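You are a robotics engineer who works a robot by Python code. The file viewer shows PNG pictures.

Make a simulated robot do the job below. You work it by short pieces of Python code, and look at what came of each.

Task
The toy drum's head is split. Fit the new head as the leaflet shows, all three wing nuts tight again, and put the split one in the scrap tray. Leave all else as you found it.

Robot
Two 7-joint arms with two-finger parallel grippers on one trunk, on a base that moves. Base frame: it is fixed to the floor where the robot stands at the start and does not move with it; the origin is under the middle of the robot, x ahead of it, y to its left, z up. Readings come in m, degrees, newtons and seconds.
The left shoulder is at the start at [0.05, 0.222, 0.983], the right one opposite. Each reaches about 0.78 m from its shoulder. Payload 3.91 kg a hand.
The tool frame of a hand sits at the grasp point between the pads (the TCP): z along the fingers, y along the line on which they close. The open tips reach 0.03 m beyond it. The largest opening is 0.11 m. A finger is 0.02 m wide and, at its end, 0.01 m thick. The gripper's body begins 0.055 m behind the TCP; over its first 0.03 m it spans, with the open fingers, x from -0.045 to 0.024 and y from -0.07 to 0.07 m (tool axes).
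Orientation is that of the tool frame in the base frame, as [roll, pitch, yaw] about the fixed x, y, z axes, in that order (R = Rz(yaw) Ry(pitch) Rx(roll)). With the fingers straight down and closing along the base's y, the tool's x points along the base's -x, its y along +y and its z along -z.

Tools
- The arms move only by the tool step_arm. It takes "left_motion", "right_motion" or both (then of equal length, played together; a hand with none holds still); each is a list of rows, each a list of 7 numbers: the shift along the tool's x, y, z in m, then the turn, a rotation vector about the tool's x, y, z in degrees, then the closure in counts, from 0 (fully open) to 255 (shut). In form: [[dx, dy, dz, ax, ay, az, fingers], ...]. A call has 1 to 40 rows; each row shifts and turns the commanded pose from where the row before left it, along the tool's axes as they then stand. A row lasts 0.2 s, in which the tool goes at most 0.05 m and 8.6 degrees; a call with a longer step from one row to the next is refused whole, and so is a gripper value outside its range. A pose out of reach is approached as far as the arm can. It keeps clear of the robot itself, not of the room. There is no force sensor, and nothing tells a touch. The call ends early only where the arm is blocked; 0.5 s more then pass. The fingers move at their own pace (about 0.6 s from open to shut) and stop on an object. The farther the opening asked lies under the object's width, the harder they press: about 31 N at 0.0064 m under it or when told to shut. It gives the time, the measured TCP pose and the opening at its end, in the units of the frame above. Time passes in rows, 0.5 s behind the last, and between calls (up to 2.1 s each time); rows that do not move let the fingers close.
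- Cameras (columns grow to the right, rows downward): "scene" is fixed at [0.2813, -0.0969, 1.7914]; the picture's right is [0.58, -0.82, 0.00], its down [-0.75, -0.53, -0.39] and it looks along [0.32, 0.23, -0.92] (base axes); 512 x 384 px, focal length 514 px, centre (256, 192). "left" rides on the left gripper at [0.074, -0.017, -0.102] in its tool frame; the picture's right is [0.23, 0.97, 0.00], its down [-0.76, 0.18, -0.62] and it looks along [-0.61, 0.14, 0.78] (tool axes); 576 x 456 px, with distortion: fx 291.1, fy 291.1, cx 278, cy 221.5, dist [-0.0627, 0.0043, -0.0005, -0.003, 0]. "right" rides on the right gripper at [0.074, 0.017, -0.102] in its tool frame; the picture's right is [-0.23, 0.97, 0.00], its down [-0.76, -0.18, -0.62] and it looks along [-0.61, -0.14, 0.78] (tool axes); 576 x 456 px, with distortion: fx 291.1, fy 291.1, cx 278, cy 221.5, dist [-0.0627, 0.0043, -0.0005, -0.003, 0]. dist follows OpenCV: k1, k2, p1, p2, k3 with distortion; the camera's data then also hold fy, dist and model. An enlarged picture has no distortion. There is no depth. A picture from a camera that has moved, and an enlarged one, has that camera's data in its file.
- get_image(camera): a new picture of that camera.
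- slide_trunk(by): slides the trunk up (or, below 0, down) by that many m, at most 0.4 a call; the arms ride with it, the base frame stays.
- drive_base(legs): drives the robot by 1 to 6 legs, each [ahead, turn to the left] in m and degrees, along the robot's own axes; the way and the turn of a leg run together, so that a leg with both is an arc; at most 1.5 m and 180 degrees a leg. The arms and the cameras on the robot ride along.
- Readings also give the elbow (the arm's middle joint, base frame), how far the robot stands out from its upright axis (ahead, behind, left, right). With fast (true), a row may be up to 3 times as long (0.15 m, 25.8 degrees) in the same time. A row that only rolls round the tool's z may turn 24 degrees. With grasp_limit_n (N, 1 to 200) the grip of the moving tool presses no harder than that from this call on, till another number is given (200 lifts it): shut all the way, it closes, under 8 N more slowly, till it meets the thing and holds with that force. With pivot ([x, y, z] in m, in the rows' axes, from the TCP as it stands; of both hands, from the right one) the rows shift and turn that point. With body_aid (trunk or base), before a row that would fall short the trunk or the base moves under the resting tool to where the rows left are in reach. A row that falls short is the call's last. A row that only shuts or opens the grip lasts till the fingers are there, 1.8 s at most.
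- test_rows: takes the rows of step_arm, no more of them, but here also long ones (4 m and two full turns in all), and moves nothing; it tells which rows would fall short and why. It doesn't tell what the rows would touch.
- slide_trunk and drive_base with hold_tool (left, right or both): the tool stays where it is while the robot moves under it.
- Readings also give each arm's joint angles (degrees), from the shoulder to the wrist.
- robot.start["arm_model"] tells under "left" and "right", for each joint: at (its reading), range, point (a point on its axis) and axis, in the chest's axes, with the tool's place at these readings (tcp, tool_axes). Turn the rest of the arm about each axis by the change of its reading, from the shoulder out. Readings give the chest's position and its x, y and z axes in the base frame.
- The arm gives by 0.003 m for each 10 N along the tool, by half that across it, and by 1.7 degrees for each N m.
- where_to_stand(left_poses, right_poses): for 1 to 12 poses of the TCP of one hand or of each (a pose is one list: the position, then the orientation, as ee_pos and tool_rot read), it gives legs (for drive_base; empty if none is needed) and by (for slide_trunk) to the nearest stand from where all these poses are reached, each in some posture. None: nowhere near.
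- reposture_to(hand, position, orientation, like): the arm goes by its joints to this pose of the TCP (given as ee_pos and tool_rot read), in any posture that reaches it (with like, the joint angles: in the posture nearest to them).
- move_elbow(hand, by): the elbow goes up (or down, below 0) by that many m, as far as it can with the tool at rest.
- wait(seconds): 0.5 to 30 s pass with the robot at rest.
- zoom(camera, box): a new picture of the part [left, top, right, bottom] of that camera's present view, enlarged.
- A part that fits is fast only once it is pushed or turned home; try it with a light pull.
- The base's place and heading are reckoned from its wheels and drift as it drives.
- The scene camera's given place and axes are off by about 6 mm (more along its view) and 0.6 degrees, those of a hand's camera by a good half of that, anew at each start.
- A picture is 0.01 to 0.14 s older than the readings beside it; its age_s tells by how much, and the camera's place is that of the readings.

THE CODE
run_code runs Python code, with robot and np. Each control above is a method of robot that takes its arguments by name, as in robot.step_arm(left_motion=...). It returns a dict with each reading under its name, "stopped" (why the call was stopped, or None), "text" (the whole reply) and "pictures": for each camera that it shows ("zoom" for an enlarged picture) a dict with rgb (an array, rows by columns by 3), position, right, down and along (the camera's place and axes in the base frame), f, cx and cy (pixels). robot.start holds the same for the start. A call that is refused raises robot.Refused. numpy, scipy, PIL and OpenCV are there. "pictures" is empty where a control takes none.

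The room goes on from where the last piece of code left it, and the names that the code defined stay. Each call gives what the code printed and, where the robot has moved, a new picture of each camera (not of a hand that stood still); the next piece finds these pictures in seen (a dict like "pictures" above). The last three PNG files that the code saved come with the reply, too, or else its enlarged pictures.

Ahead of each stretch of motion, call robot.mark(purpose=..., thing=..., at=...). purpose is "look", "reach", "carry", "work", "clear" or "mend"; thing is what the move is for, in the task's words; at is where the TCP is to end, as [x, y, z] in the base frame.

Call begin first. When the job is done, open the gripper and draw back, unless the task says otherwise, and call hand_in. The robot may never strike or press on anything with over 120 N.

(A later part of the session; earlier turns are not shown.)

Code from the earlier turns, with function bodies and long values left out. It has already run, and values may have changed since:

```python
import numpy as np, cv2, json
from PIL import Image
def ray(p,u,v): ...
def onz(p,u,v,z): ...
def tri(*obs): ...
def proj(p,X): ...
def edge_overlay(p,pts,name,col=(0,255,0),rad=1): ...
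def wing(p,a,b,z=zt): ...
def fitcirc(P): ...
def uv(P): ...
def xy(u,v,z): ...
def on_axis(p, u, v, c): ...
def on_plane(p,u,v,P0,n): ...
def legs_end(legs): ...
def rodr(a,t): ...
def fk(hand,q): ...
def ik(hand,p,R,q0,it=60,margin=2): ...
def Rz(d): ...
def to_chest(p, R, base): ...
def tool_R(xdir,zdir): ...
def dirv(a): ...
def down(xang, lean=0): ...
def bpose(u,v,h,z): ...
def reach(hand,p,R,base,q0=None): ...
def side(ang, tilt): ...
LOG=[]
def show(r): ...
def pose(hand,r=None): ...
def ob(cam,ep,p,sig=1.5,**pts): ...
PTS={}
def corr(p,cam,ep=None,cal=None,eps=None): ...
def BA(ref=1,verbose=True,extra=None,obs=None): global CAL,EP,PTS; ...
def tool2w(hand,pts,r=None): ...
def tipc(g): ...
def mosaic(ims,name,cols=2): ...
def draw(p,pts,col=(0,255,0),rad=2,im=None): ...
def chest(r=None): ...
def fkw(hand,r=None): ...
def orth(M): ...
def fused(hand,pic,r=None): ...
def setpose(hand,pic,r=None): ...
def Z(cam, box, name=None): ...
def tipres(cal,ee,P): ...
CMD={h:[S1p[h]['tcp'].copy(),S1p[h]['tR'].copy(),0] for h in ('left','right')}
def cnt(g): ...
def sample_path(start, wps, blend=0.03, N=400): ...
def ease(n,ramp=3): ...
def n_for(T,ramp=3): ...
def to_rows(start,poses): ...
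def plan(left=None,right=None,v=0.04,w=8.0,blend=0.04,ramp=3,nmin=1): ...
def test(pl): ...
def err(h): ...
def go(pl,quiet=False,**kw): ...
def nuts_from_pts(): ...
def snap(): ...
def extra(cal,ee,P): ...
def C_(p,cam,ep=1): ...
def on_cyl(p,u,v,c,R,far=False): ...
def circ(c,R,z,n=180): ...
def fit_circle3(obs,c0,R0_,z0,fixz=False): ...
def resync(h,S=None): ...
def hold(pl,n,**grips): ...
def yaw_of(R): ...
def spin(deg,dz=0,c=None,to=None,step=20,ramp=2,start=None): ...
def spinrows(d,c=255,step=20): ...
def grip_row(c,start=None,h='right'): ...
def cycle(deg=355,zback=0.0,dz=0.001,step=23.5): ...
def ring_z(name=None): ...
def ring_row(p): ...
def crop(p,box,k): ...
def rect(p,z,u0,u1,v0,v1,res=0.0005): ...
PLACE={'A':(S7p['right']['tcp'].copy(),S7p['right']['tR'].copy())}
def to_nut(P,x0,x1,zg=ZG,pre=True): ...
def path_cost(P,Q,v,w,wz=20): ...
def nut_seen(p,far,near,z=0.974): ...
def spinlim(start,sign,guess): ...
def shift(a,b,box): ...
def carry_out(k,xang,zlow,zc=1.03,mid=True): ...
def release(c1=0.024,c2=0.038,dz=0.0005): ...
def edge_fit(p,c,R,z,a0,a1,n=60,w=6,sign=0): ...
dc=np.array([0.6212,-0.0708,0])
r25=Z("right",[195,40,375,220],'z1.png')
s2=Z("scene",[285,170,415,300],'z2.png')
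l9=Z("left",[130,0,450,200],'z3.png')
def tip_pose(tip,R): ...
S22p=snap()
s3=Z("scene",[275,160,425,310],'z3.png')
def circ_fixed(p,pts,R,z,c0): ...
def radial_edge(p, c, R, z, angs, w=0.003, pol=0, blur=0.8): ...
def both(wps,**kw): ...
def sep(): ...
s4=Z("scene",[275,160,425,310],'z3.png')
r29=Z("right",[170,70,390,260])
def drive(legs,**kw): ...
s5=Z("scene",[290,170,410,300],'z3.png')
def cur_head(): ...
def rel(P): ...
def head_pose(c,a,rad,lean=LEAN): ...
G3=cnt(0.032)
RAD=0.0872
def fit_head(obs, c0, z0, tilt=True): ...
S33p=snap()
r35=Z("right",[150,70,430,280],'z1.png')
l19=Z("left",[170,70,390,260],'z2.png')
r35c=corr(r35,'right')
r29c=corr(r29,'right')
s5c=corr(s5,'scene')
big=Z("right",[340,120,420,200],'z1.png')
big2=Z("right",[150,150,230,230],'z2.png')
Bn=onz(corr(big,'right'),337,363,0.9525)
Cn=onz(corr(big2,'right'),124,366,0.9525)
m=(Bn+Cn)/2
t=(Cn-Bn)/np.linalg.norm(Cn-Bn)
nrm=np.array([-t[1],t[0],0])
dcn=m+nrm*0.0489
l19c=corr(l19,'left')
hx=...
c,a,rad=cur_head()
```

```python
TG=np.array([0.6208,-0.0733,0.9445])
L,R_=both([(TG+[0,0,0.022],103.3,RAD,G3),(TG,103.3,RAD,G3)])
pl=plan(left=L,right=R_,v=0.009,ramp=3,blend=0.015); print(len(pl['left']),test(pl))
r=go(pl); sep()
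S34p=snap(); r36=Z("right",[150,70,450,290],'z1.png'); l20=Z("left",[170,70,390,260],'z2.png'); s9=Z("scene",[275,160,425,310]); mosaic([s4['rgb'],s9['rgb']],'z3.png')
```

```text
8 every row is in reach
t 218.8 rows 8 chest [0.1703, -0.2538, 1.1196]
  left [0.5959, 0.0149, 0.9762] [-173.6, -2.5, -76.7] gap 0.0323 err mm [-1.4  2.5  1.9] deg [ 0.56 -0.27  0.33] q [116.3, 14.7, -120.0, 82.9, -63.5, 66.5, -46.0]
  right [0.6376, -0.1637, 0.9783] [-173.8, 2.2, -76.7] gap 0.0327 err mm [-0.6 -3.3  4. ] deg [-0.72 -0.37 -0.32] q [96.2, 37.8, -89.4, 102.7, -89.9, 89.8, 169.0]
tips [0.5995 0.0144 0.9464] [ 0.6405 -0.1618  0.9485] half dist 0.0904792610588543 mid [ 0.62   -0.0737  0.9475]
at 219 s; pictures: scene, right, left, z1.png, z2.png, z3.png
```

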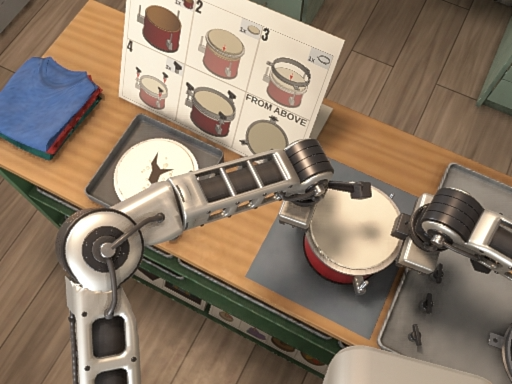

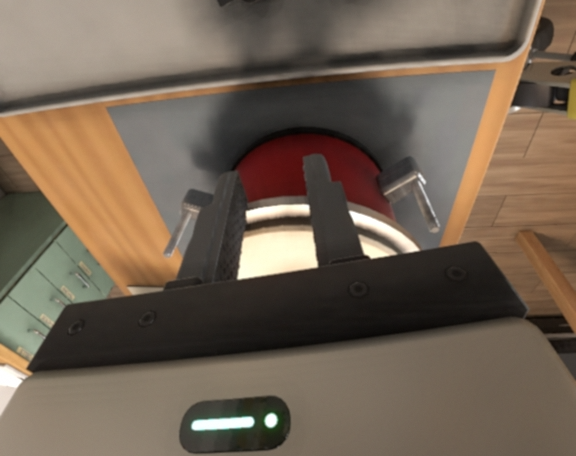

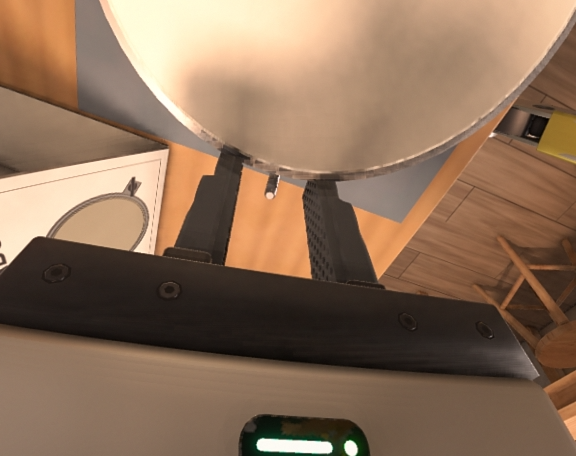

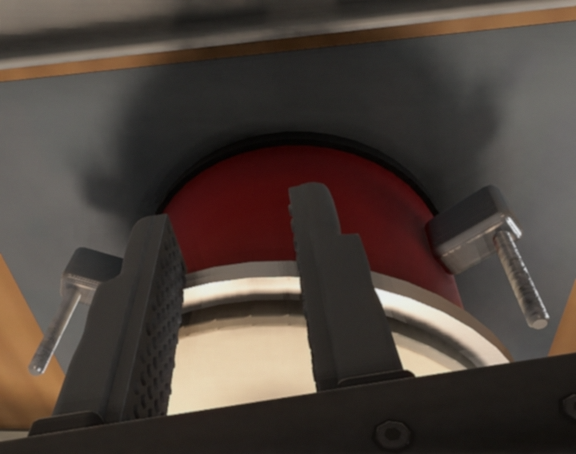

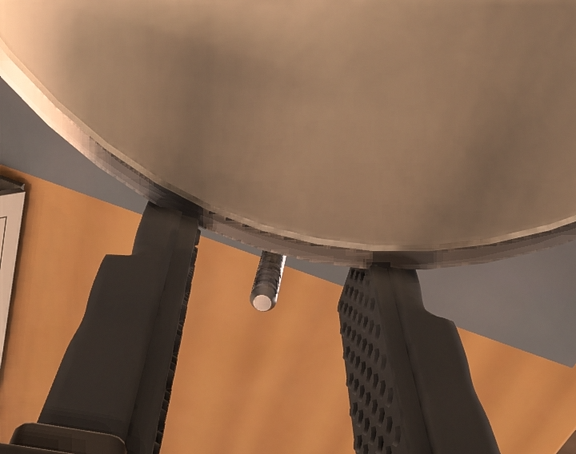

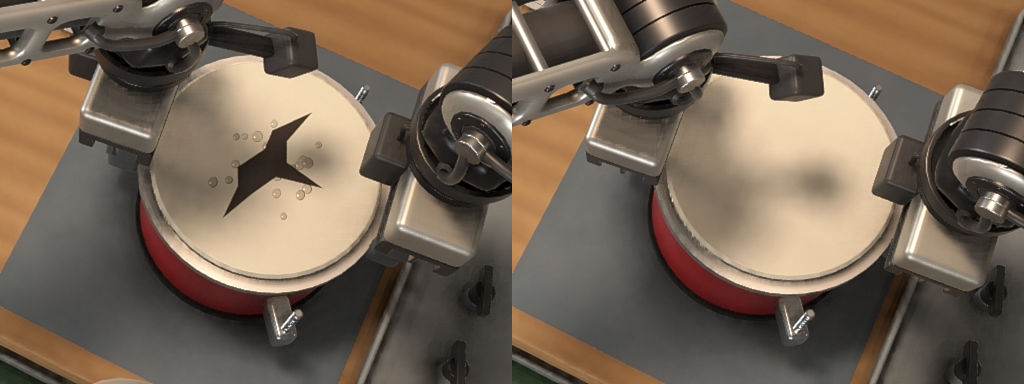

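```python
for box in [(160,215,260,290),(290,255,360,295),(325,75,355,110),(140,170,175,230)]: print(box,shift(s4,s9,box))
r36c=corr(r36,'right'); l20c=corr(l20,'left')
sA=onz(l20c,262,303,0.9525); sB=onz(r36c,538,324,0.9525); sC=onz(r36c,36,371,0.9525); print(sA,sB,sC,fitcirc([sA,sB,sC]))
print(fit_head([(r36c,[(190,273),(240,264),(290,261),(390,275),(450,301),(500,340)],0.084,0),(r36c,[(190,288),(240,279),(290,276),(390,291),(450,317),(500,355)],0.084,0.006),
                (l20c,[(5,83),(70,146),(130,196),(215,237),(300,261),(325,266),(440,268),(500,259),(565,242)],0.084,0.006)],[0.62,-0.07],0.95))
mosaic([cv2.resize(p['rgb'][40:330,120:410],None,fx=2,fy=2,interpolation=cv2.INTER_CUBIC) for p in (s4,s9)],'z1.png')
s9c=corr(s9,'scene'); print('px per mm x,y,z',[(proj(s9c,np.array([0.56,-0.07,0.95])+d)-proj(s9c,[0.56,-0.07,0.95])).round(2) for d in np.eye(3)*0.001])
```

```text
(160, 215, 260, 290) (array([4.79, 1.96], dtype=float32), 0.937)
(290, 255, 360, 295) (array([4.82, 1.33], dtype=float32), 0.996)
(325, 75, 355, 110) (array([ 0.51, -2.41], dtype=float32), 0.968)
(140, 170, 175, 230) (array([4. , 1.6], dtype=float32), 0.916)
[0.5981 0.0233 0.9525] [ 0.5515 -0.1399  0.9525] [ 0.7137 -0.1014  0.9525] (array([ 0.6209, -0.0714]), np.float64(0.09747971350462732), np.float64(2.9837243786801082e-15))
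(array([ 0.6203, -0.0725,  0.9516, -0.0044,  0.0062]), array([ 0.7,  0.2,  0.3,  0.7,  0.5,  0.7, -0.3, -0.5, -0.3, -0.3, -0.7,
       -0.6, -0.3, -0.3,  0.7,  0.2, -0. ,  0.1, -0.1, -0.1, -0. , -0.1,
        0.2]))
px per mm x,y,z [array([[ 0.78, -1.21]]), array([[-1.3 , -0.83]]), array([[ 0.2 , -0.42]])]
at 219 s; pictures: z1.png
```

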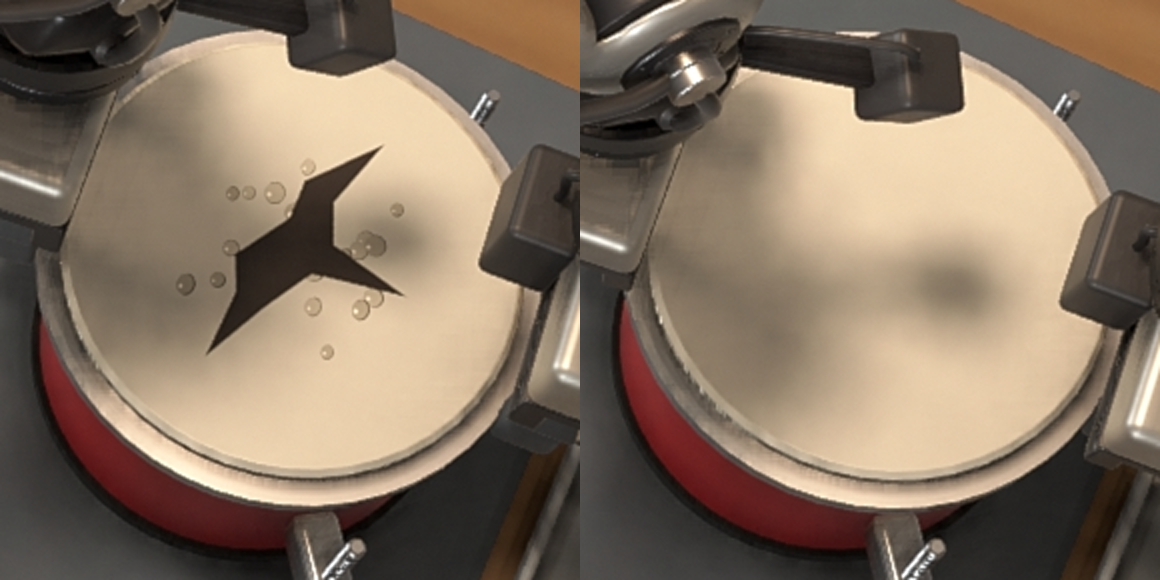

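```python
TG2=TG+[0.0,0.0017,0]
L,R_=both([(TG2+[0,0,-0.003],103.3,RAD,G3),(TG2+[0,0,-0.0225],103.3,RAD,G3)])
pl=plan(left=L,right=R_,v=0.004,ramp=2,blend=0.003); print(len(pl['left']),test(pl))
robot.mark(purpose="work",thing="new head: seat it on the shell",at=R_[1][0].round(3).tolist())
r=go(pl); sep()
S35p=snap(); r37=Z("right",[150,70,450,290],'z1.png'); l21=Z("left",[170,70,390,260],'z2.png'); s10=Z("scene",[275,160,425,310])
mosaic([cv2.resize(p['rgb'][40:350,120:410],None,fx=2,fy=2,interpolation=cv2.INTER_CUBIC) for p in (s3,s10)],'z3.png')
for box in [(160,225,260,300),(290,265,360,305),(140,170,175,230)]: print(box,shift(s3,s10,box))
```

```text
8 every row is in reach
t 220.6 rows 8 chest [0.1704, -0.2538, 1.1196]
  left [0.5959, 0.0178, 0.9544] [-173.5, -2.5, -76.7] gap 0.0323 err mm [-1.4  3.7  2.6] deg [ 0.58 -0.37  0.34] q [114.2, 14.7, -121.1, 83.3, -65.3, 64.2, -45.5]
  right [0.6377, -0.1624, 0.9557] [-173.8, 2.4, -76.7] gap 0.0327 err mm [-0.5 -3.7  3.9] deg [-0.52 -0.32 -0.32] q [93.8, 37.6, -90.6, 102.9, -92.3, 87.5, 169.4]
tips [0.5995 0.0173 0.9246] [ 0.6406 -0.1604  0.9259] half dist 0.09121810102142196 mid [ 0.62   -0.0716  0.9253]
(160, 225, 260, 300) (array([0.9 , 0.97], dtype=float32), 0.908)
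(290, 265, 360, 305) (array([-0.03, -0.04], dtype=float32), 0.998)
(140, 170, 175, 230) (array([-2.69, -4.81], dtype=float32), 0.786)
at 221 s; pictures: scene, right, left, z1.png, z2.png, z3.png
```

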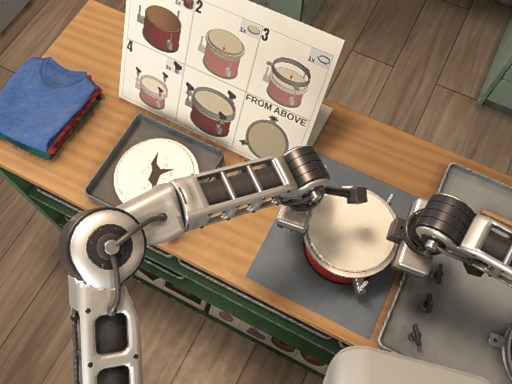

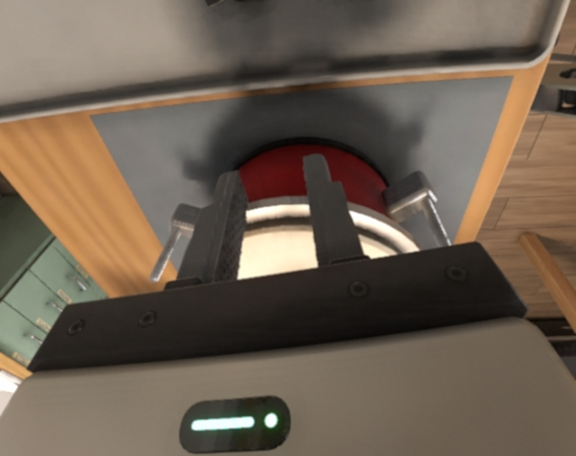

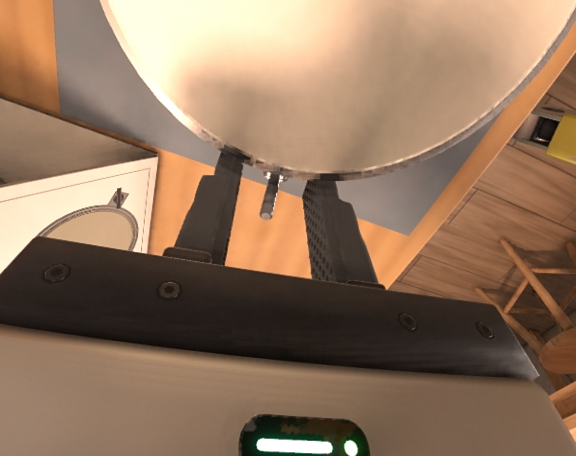

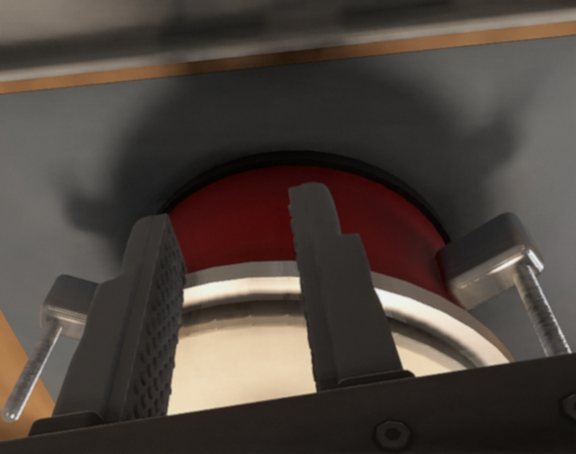

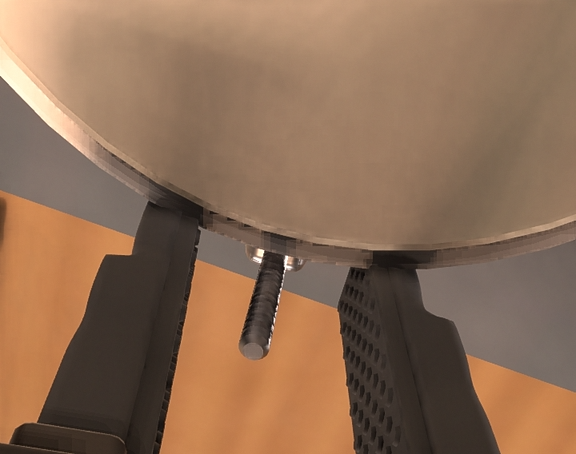

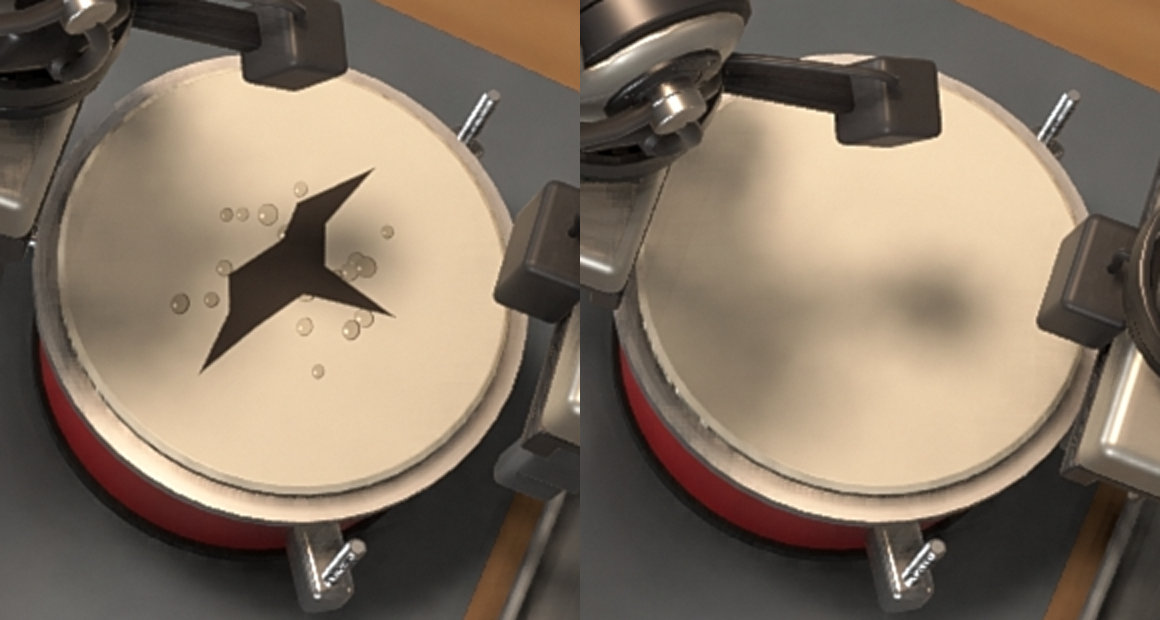

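```python
L,R_=both([(TG2+[0,0,-0.0265],103.3,RAD,G3)])
r=go(plan(left=L,right=R_,v=0.003,ramp=1)); sep()
S36p=snap(); s11=Z("scene",[275,160,425,310])
for box in [(160,225,260,300),(290,265,360,305),(325,80,360,120)]: print(box,shift(s10,s11,box))
print(S35p['left']['tcp'],S36p['left']['tcp'],S35p['right']['tcp'],S36p['right']['tcp'])
```

```text
t 221.5 rows 3 chest [0.1698, -0.2534, 1.1201]
  left [0.5961, 0.0182, 0.9525] [-173.3, -2.4, -76.7] gap 0.0323 err mm [-1.2  4.1  4.7] deg [ 0.73 -0.54  0.35] q [114.0, 14.8, -121.2, 83.5, -65.7, 63.8, -45.2]
  right [0.6392, -0.1629, 0.9526] [-173.7, 2.6, -76.7] gap 0.0327 err mm [ 1.  -4.2  4.8] deg [-0.31 -0.37 -0.33] q [93.6, 37.6, -90.7, 102.7, -92.6, 87.2, 169.3]
tips [0.5998 0.0178 0.9227] [ 0.6421 -0.1608  0.9228] half dist 0.091778745567678 mid [ 0.6209 -0.0715  0.9228]
(160, 225, 260, 300) (array([-0.51,  0.86], dtype=float32), 0.997)
(290, 265, 360, 305) (array([-0.97,  0.86], dtype=float32), 0.999)
(325, 80, 360, 120) (array([-0.43,  0.65], dtype=float32), 0.966)
[0.5967 0.0173 0.9547] [0.5963 0.0174 0.9538] [ 0.6381 -0.1628  0.9554] [ 0.6386 -0.1629  0.9531]
at 222 s; pictures: scene, 411_zoom.png
```

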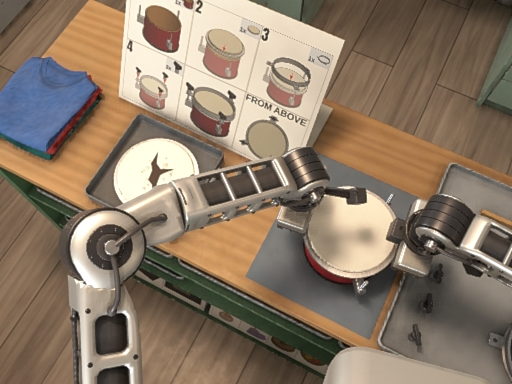

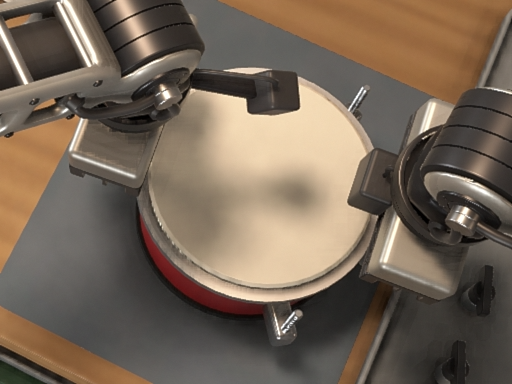

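```python
DCN=np.array([0.6209,-0.0715,0]); aA=103.4; d=dirv(aA)
L,R_=both([(np.r_[DCN[:2],0.9225],103.3,0.094,G3),(np.r_[DCN[:2],0.9235],103.3,0.102,cnt(0.04))])
robot.mark(purpose="clear",thing="new head, seated on the shell",at=R_[1][0].round(3).tolist())
r=go({'left':L,'right':R_},quiet=True); sep()
S37p=snap(); resync('left',S37p); resync('right',S37p)
o=cnt(0.044); RL=side(aA,12); sA=np.array([0.5982,0.0236,0])
tcpL=sA+[0,0,0.897]-d*0.008-RL[:,2]*0.03
left=[(tip_pose(DCN+d*0.112+[0,0,0.925],side(aA,62)),side(aA,62),o),(tip_pose(DCN+d*0.113+[0,0,0.907],side(aA,22)),side(aA,22),o),(tcpL-RL[:,2]*0.012,RL,o),(tcpL,RL,cnt(0.034))]
pR,RRc,_=CMD['right']; PH,RHp=PLACE['H']; PH=PH+[-0.0005,0,0]; p0=np.r_[pR[:2],0]; P=np.r_[PH[:2],0]; o2=cnt(0.022)
right=[(p0+0.08*(P-p0)+[0,0,0.99],down(-68),o2),(p0+0.5*(P-p0)+[0,0,1.0],down(-10),o2),(P+0.05*(p0-P)+[0,0,0.96],down(45),o2),(P+[0,0,0.93],down(48.7),o2),(P+[0,0,0.8975],down(48.7),o2)]
pl=plan(left=left,right=right,v=0.035,w=8,ramp=4,blend=0.03); print(len(pl['left']),test(pl))
robot.mark(purpose="reach",thing="hoop (right hand); the left hand goes to steady the drum",at=PH.round(3).tolist())
r=go(pl)
S38p=snap(); r38=Z("right",[195,40,375,220]); mosaic([r25['rgb'],r38['rgb']],'z1.png'); l22=Z("left",[130,0,450,200]); mosaic([l9['rgb'],l22['rgb']],'z2.png')
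s12=Z("scene",[285,170,415,300]); mosaic([s2['rgb'],s12['rgb']],'z3.png')
```

```text
tips [0.5974 0.0274 0.9261] [ 0.6443 -0.1702  0.9268] half dist 0.10155596105768155 mid [ 0.6208 -0.0714  0.9265]
22 every row is in reach
t 227.4 rows 22 chest [0.171, -0.2543, 1.1192]
  left [0.5913, 0.0438, 0.9048] [177.9, -77.9, -74.5] gap 0.034 err mm [-2.  -0.6  1.6] deg [-0.01  0.45  0.05] q [69.5, 30.5, -87.2, 55.5, -19.1, 75.1, -103.3]
  right [0.7059, -0.5259, 0.898] [-179.9, 0.1, 48.5] gap 0.0216 err mm [-0.9 -0.6  0.5] deg [-0.01  0.14 -0.2 ] q [81.9, 90.6, -88.0, 101.2, -91.1, 84.1, -10.7]
at 227 s; pictures: scene, right, left, z1.png, z2.png, z3.png
```

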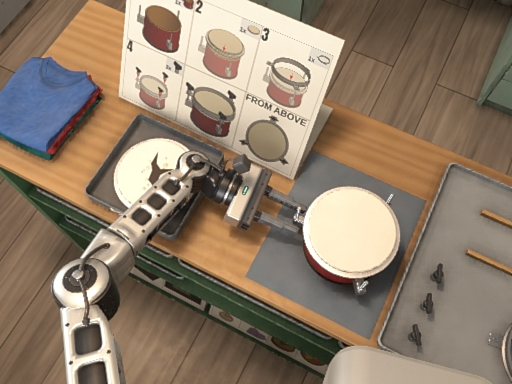

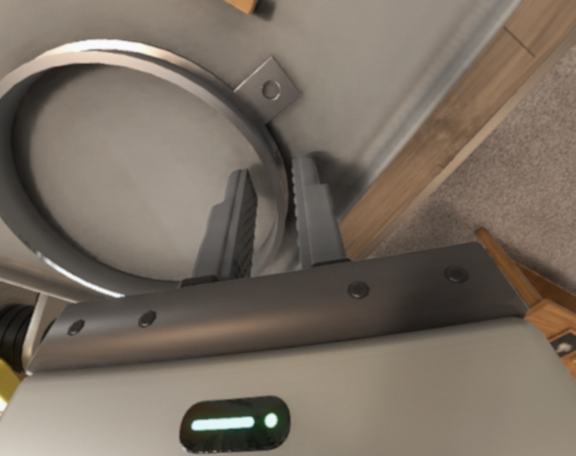

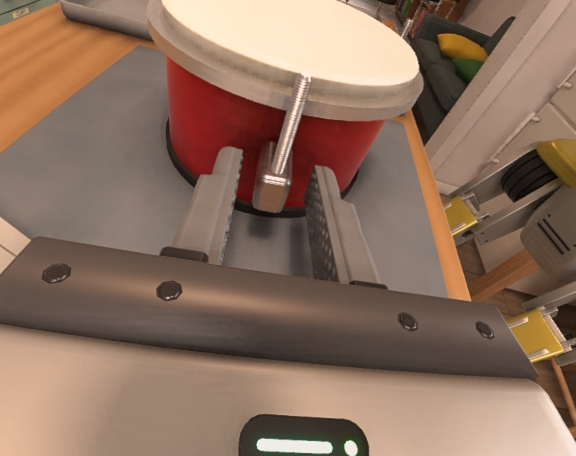

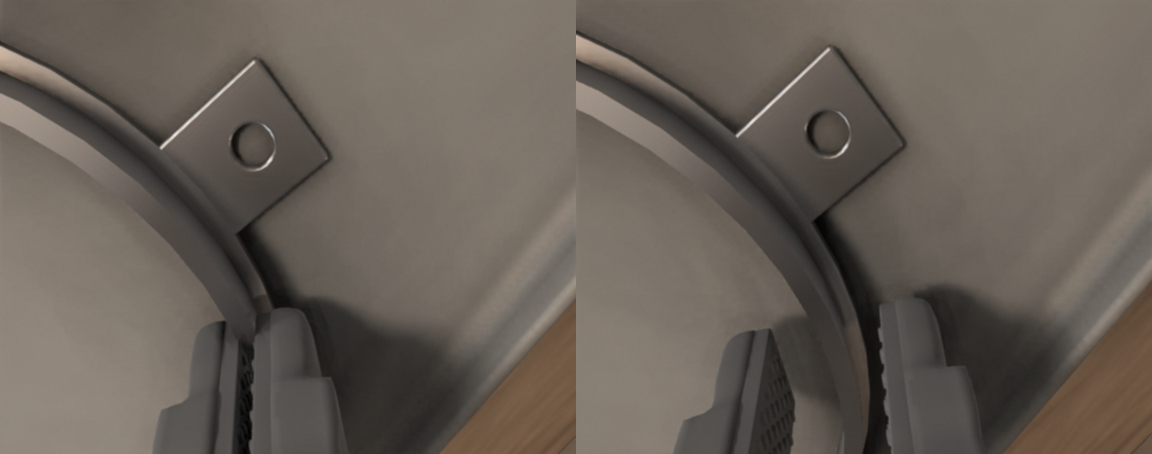

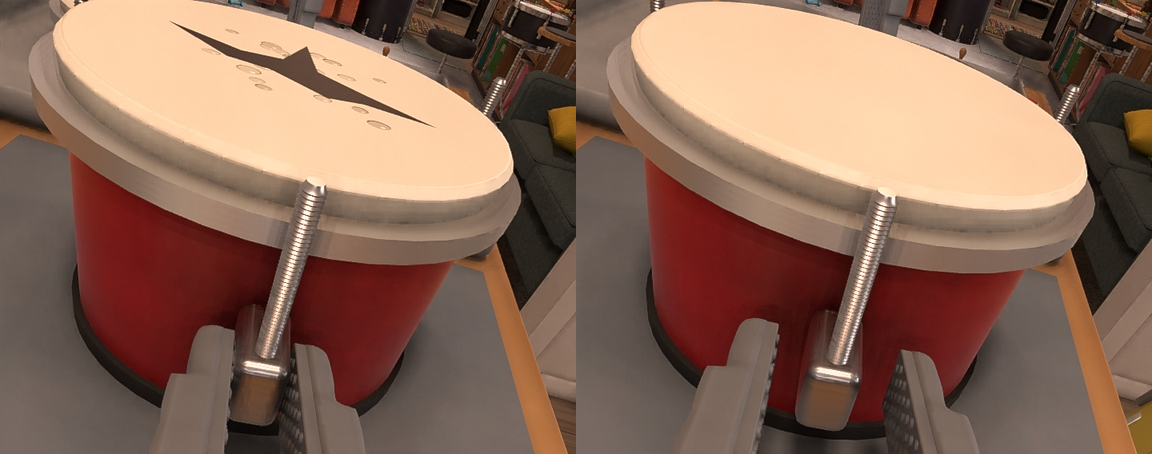

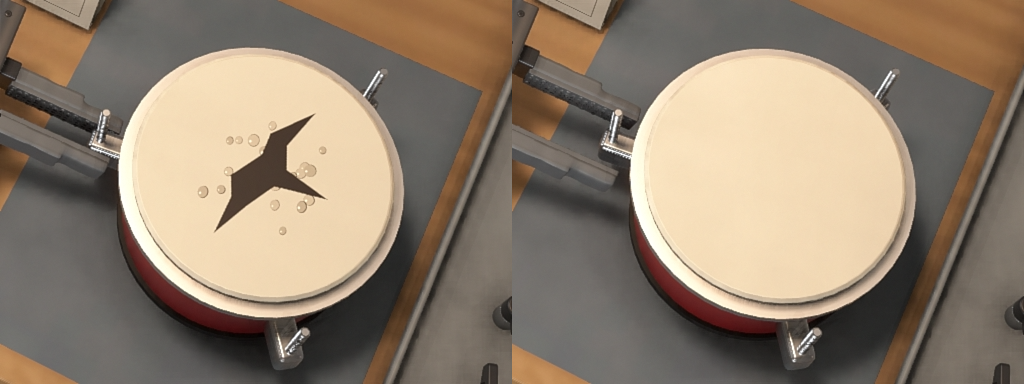

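```python
zE=0.8543+0.003
h0=onz(corr(r25,'right'),253,146,zE); h1=onz(corr(r38,'right'),252,134,zE); print(h0,h1,r25['tcp'],r38['tcp'])
l22c=corr(l22,'left'); print('stud A',on_plane(l22c,310,192,sA,d),on_plane(l22c,262,362,sA,d),'rim z',[on_cyl(l22c,*q,DCN,0.084)[2].round(4) for q in [(400,242),(400,271)]],[on_cyl(corr(l9,'left'),*q,dc,0.084)[2].round(4) for q in [(400,237),(400,265)]])
resync('left',S38p); resync('right',S38p)
gP=r25['tcp']+(h1-h0); gP[2]=0.8950
sA=on_plane(l22c,262,362,sA,d)*[1,1,0]
tcpL=sA+[0,0,0.897]-d*0.008-RL[:,2]*0.03; print(gP,tcpL)
RH=down(48.7)
pl={'left':[(tcpL,RL,cnt(0.028)),(tcpL,RL,255),(tcpL,RL,255),(tcpL,RL,255)],'right':[(gP,RH,cnt(0.016)),(gP,RH,cnt(0.012)),(gP,RH,255),(gP,RH,255)]}
r=go(pl)
S39p=snap(); r39=Z("right",[195,40,375,220]); mosaic([r25['rgb'],r39['rgb']],'z1.png')
```

```text
[ 0.7397 -0.5006  0.8573] [ 0.7393 -0.5006  0.8573] [ 0.7073 -0.5253  0.8955] [ 0.7058 -0.526   0.8984]
stud A [0.5981 0.0236 0.9532] [0.5975 0.0234 0.9081] rim z [np.float64(0.9395), np.float64(0.9313)] [np.float64(0.9371), np.float64(0.9293)]
[ 0.7069 -0.5253  0.895 ] [0.5926 0.0442 0.9032]
t 228.5 rows 4 chest [0.1707, -0.2544, 1.1189]
  left [0.5927, 0.0432, 0.9031] [-179.3, -78.2, -77.4] gap 0.0156 err mm [ 0.1 -1.  -0.1] deg [-0.16 -0.19 -0.12] q [70.4, 30.3, -89.6, 55.1, -16.6, 75.0, -105.2]
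  right [0.7063, -0.5267, 0.895] [-180.0, 0.1, 49.0] gap 0.0016 err mm [-0.6 -1.4  0. ] deg [-0.08  0.07  0.3 ] q [81.5, 90.4, -88.2, 100.9, -91.2, 83.5, -11.2]
at 229 s; pictures: scene, right, left, z1.png
```

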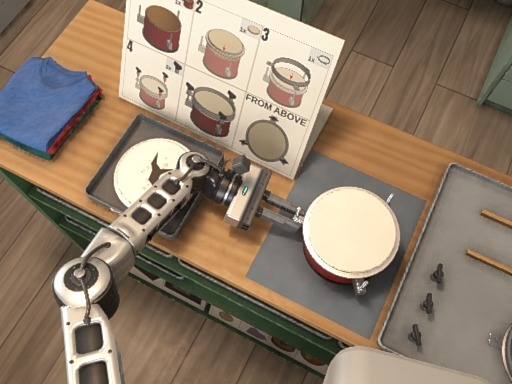

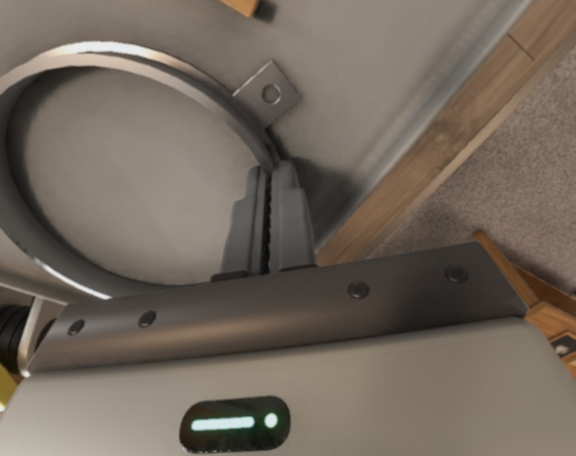

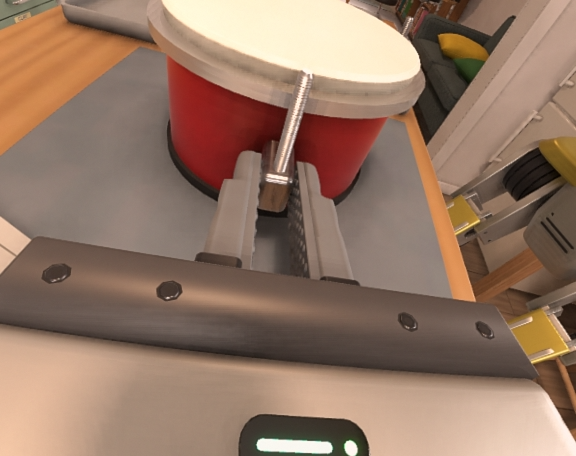

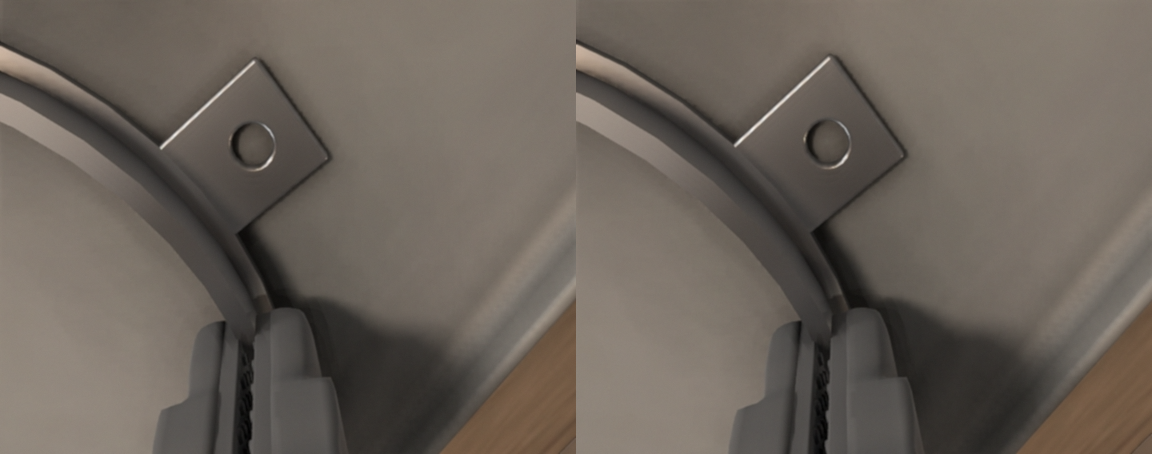

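```python
l23=Z("left",[130,0,450,200])
for nm,box in dict(stud=(290,172,335,200),lug=(240,345,290,385),rimL=(70,130,200,240),rimR=(360,215,480,285),foot=(70,280,180,410),top=(380,35,510,150)).items(): print(nm,shift(l9,l23,box))
mosaic([l9['rgb'],l23['rgb']],'z1.png')
resync('right',S39p)
p,R,c=CMD['right']; p0=np.r_[p[:2],0]
HT=np.array([0.6822,-0.1232,0.0])
pl=plan(right=[(p0+[0,0,0.94],RH,255),(p0+0.25*(HT-p0)+[0,0,1.02],RH,255),(p0+0.9*(HT-p0)+[0,0,1.035],RH,255),(HT+[0,0,1.022],RH,255),(HT+[0,0,1.004],RH,255)],v=0.03,ramp=5,blend=0.03); print(len(pl['right']),test(pl))
```

```text
stud (array([-1.99,  4.61], dtype=float32), 0.988)
lug (array([-0.66,  3.99], dtype=float32), 0.983)
rimL (array([-0.15,  4.3 ], dtype=float32), 0.997)
rimR (array([0.36, 4.02], dtype=float32), 0.983)
foot (array([-0.62,  2.91], dtype=float32), 0.989)
top (array([-0.14,  3.52], dtype=float32), 0.976)
22 every row is in reach
at 229 s; pictures: scene, z1.png
```

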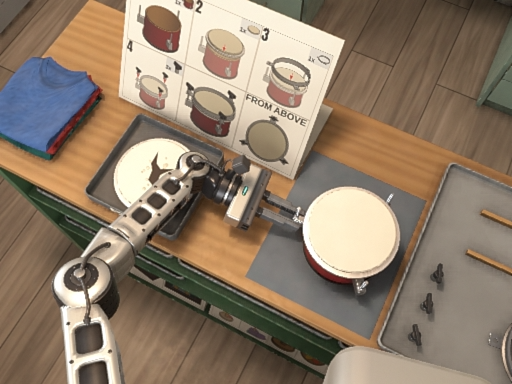

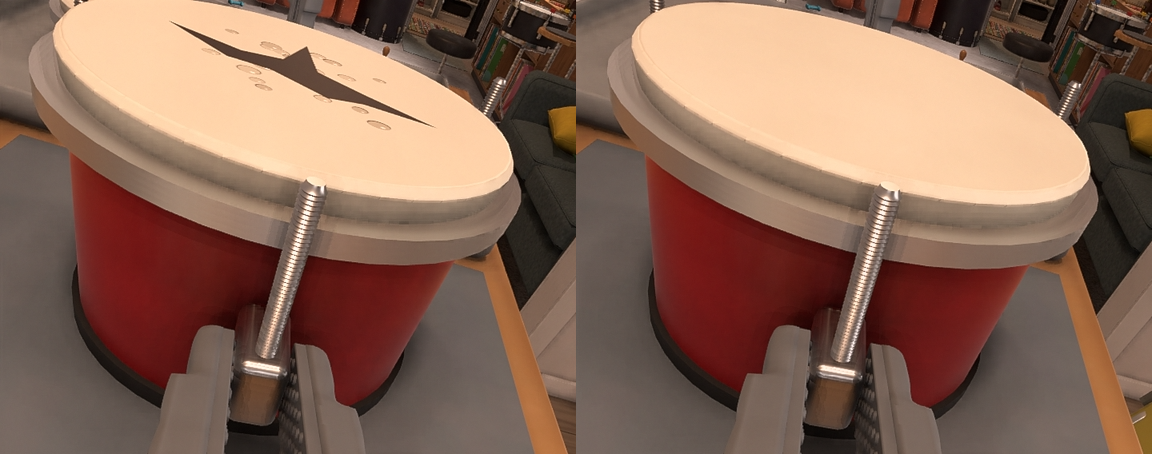

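```python
robot.mark(purpose="carry",thing="hoop onto the drum",at=(HT+[0,0,0.977]).round(3).tolist())
r=go(pl)
S40p=snap(); r40=Z("right",[195,40,375,220]); l24=Z("left",[240,0,370,130]); mosaic([r40['rgb'],l24['rgb']],'z1.png'); s13=Z("scene",[285,170,415,300],'z2.png'); s14=Z("scene",[335,255,395,315],'z3.png')
```

```text
t 233.2 rows 22 chest [0.1705, -0.2555, 1.1224]
  left [0.5927, 0.0432, 0.9031] [-179.4, -78.1, -77.2] gap 0.0156 err mm [ 0.1 -1.  -0.1] deg [-0.07 -0.14 -0.01] q [70.1, 30.2, -89.3, 54.8, -16.9, 75.0, -105.3]
  right [0.6828, -0.1227, 1.0039] [179.7, 0.2, 48.5] gap 0.0 err mm [ 0.6  0.5 -0.1] deg [-0.35 -0.09 -0.2 ] q [96.3, 25.0, -86.2, 77.0, -86.0, 97.8, 31.2]
at 233 s; pictures: scene, right, z1.png, z2.png, z3.png
```

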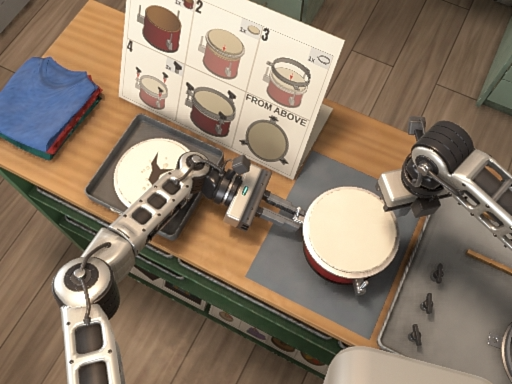

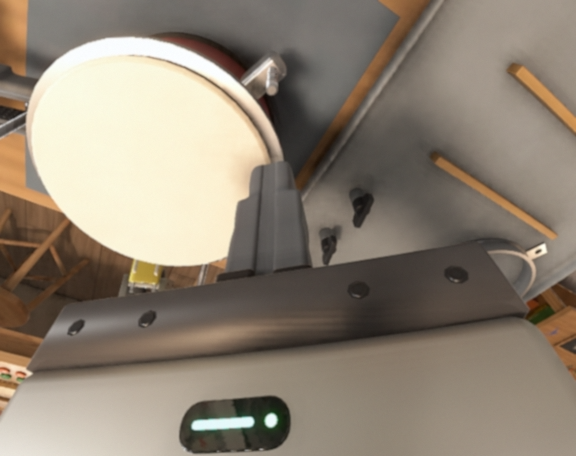

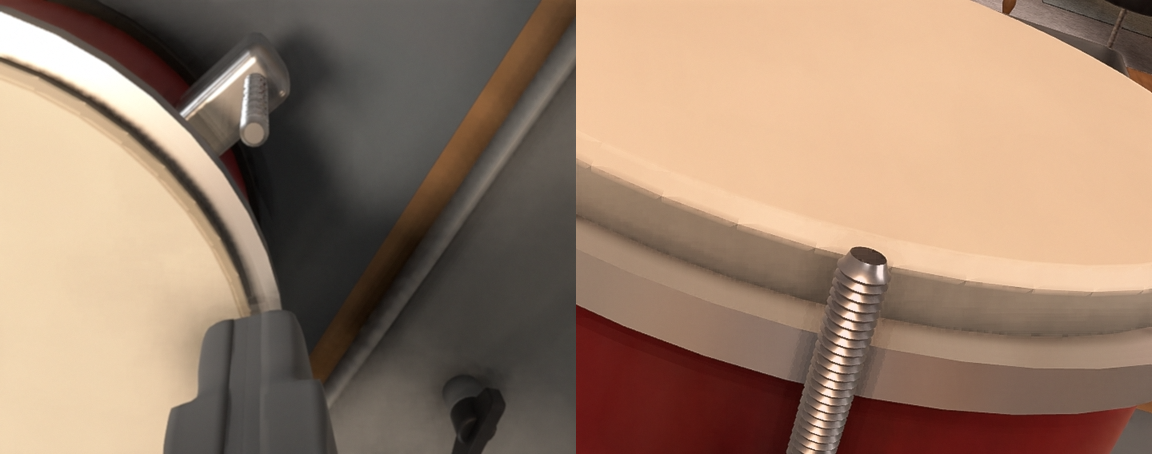

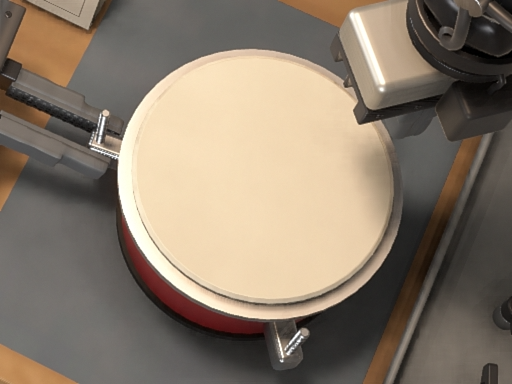

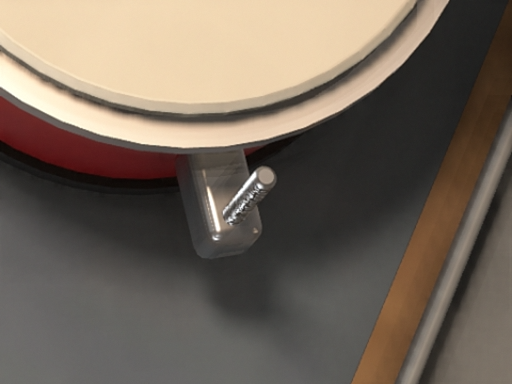

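```python
r41=Z("right",[440,200,576,320],'z1.png'); s15=Z("scene",[400,260,512,384],'z2.png')
Rc=corr(S40p['right'],'right')
Image.fromarray(rect(Rc,0.858,0.42,0.92,-0.78,-0.28)).save('z3.png')
```

```text
at 233 s; pictures: z1.png, z2.png, z3.png
```

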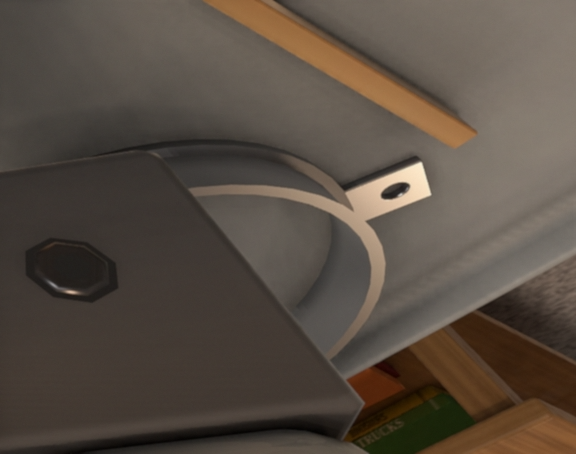

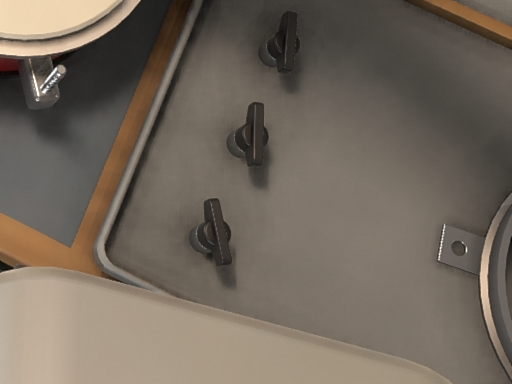

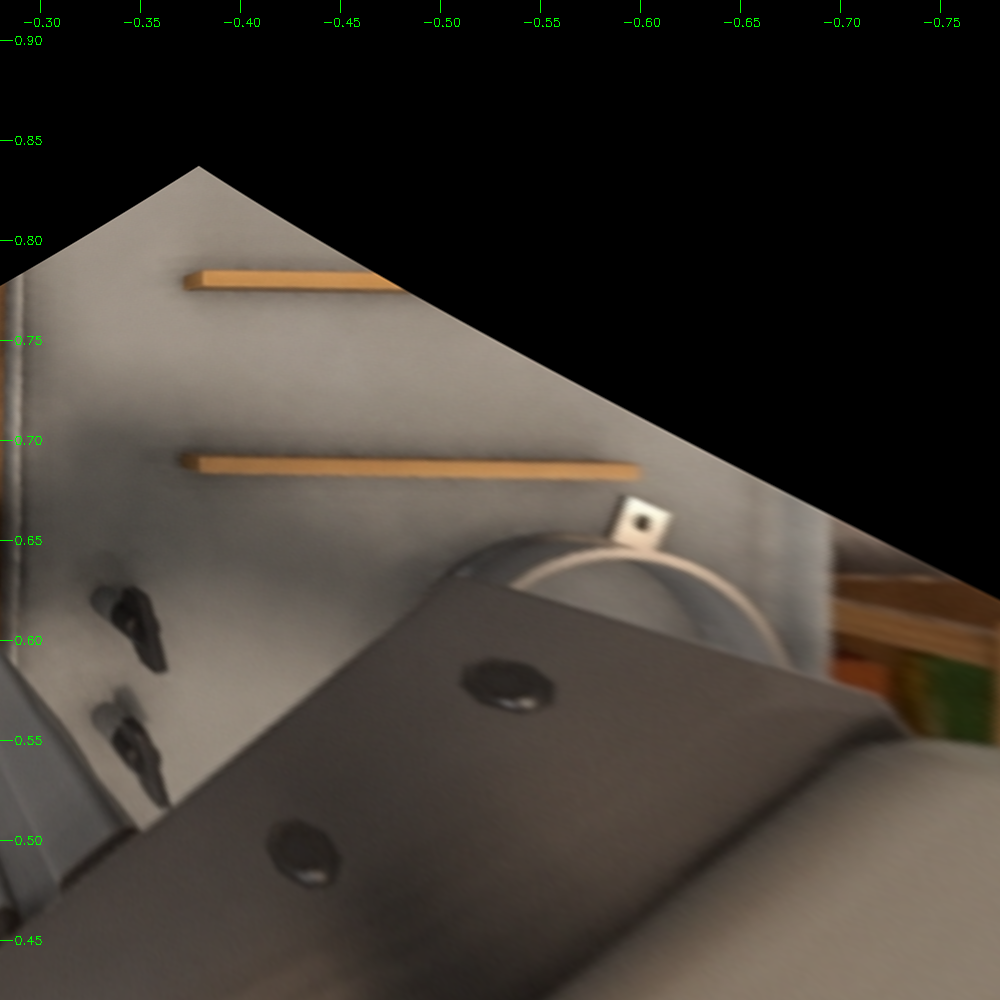

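```python
print(shift(S39p['scene'],S40p['scene'],(480,320,512,370)))
mosaic([cv2.resize(S['scene']['rgb'][300:384,450:512],None,fx=6,fy=6,interpolation=cv2.INTER_CUBIC) for S in (S22p,S39p,S40p)],'z1.png',3)
print('hole C now',onz(corr(r41,'right'),396,191,zE),'before',h1)
rows=to_rows([S39p['right']['tcp'],S39p['right']['tR'],255],pl['right']); print(np.array(rows).round(4)[:8])
print(LOG[-1]['right_finger_gap'],LOG[-2]['right_finger_gap'],r['text'])
```

```text
(array([-0.46, -0.04], dtype=float32), 0.761)
hole C now [ 0.7388 -0.5025  0.8573] before [ 0.7393 -0.5006  0.8573]
[[ -0.       0.      -0.004    0.0011   0.0045   0.0287 255.    ]
 [ -0.       0.      -0.0097   0.0027   0.011    0.0698 255.    ]
 [ -0.       0.      -0.0154   0.0042   0.0175   0.1108 255.    ]
 [  0.0045  -0.0044  -0.0197   0.004    0.0167   0.1058 255.    ]
 [  0.0145  -0.0143  -0.0174   0.0003   0.0014   0.0088 255.    ]
 [  0.0159  -0.0157  -0.0177   0.       0.       0.     255.    ]
 [  0.0159  -0.0157  -0.0177   0.       0.       0.     255.    ]
 [  0.016   -0.0159  -0.0174   0.       0.       0.     255.    ]]
0.0 0.0016 t: 233.2
left_ee_pos: [0.5927, 0.0432, 0.9031]
left_tool_rot: [-179.4, -78.1, -77.2]
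left_finger_gap: 0.0156
left_joint angles: [70.1, 30.2, -89.3, 54.8, -16.9, 75.0, -105.3]
left_elbow: [0.2782, 0.1994, 1.0318]
right_ee_pos: [0.6828, -0.1227, 1.0039]
right_tool_rot: [179.7, 0.2, 48.5]
right_finger_gap: 0.0
right_joint angles: [96.3, 25.0, -86.2, 77.0, -86.0, 97.8, 31.2]
right_elbow: [0.6158, -0.3976, 1.1528]
right joints allow a turn about the tool's z of: [140.0, -200.0]
trunk travel left (down, up): [-0.363, 0.12]
robot x, y, heading: [0.1714, -0.2537, 27.2]
stands out: [0.615, 0.293, 0.414, 0.394]
chest position: [0.1705, -0.2555, 1.1224]
chest axes: [[0.8894, 0.4572, 0.0005], [-0.4572, 0.8894, 0.0], [-0.0004, -0.0003, 1.0]]
at 233 s; pictures: z1.png
```

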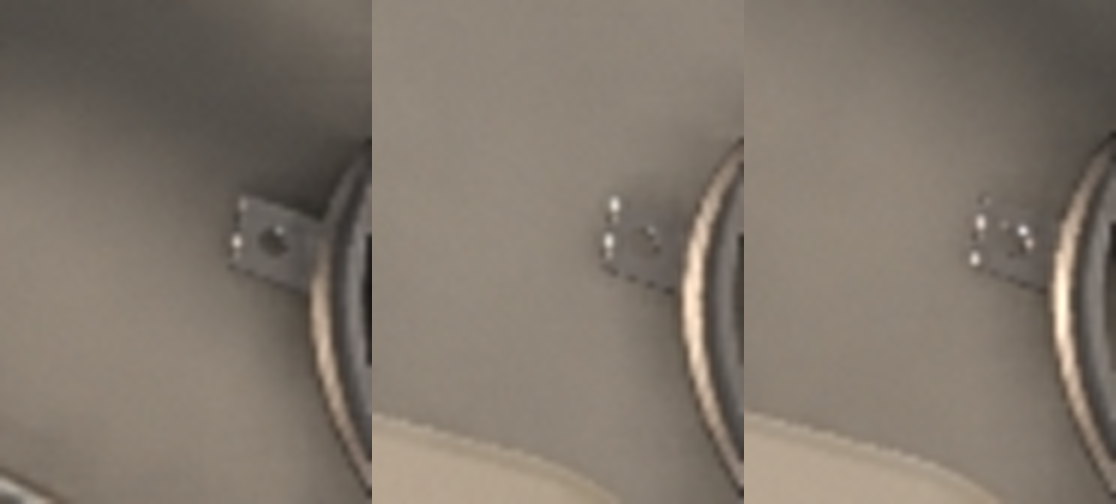

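```python
p,R,c=CMD['right']; p0=np.r_[p[:2],0]; P=np.r_[gP[:2],0]; o2=cnt(0.022)
pl=plan(right=[(p0+0.15*(P-p0)+[0,0,1.012],RH,o2),(p0+0.85*(P-p0)+[0,0,0.97],RH,o2),(P+[0,0,0.93],RH,o2),(P+[0,0,0.8925],RH,o2)],v=0.04,ramp=4,blend=0.03); print(len(pl['right']),test(pl))
robot.mark(purpose="mend",thing="hoop: it slipped out, grip it anew and deeper",at=(P+[0,0,0.89]).round(3).tolist())
r=go(pl,grasp_limit_n=200)
S41p=snap(); r42=Z("right",[195,40,375,220]); mosaic([r38['rgb'],r42['rgb']],'z1.png')
```

```text
16 every row is in reach
t 237.3 rows 16 chest [0.1705, -0.2555, 1.1224]
  left [0.5928, 0.0432, 0.9031] [-179.5, -78.1, -77.2] gap 0.0156 err mm [ 0.2 -1.  -0.1] deg [-0.07 -0.12 -0.11] q [70.1, 30.1, -89.3, 54.7, -16.9, 75.1, -105.3]
  right [0.7076, -0.5249, 0.8927] [179.7, 0.1, 48.5] gap 0.022 err mm [0.7 0.4 0.2] deg [-0.27 -0.16 -0.2 ] q [80.6, 90.0, -88.0, 100.9, -91.7, 82.7, -10.3]
at 237 s; pictures: scene, right, z1.png
```

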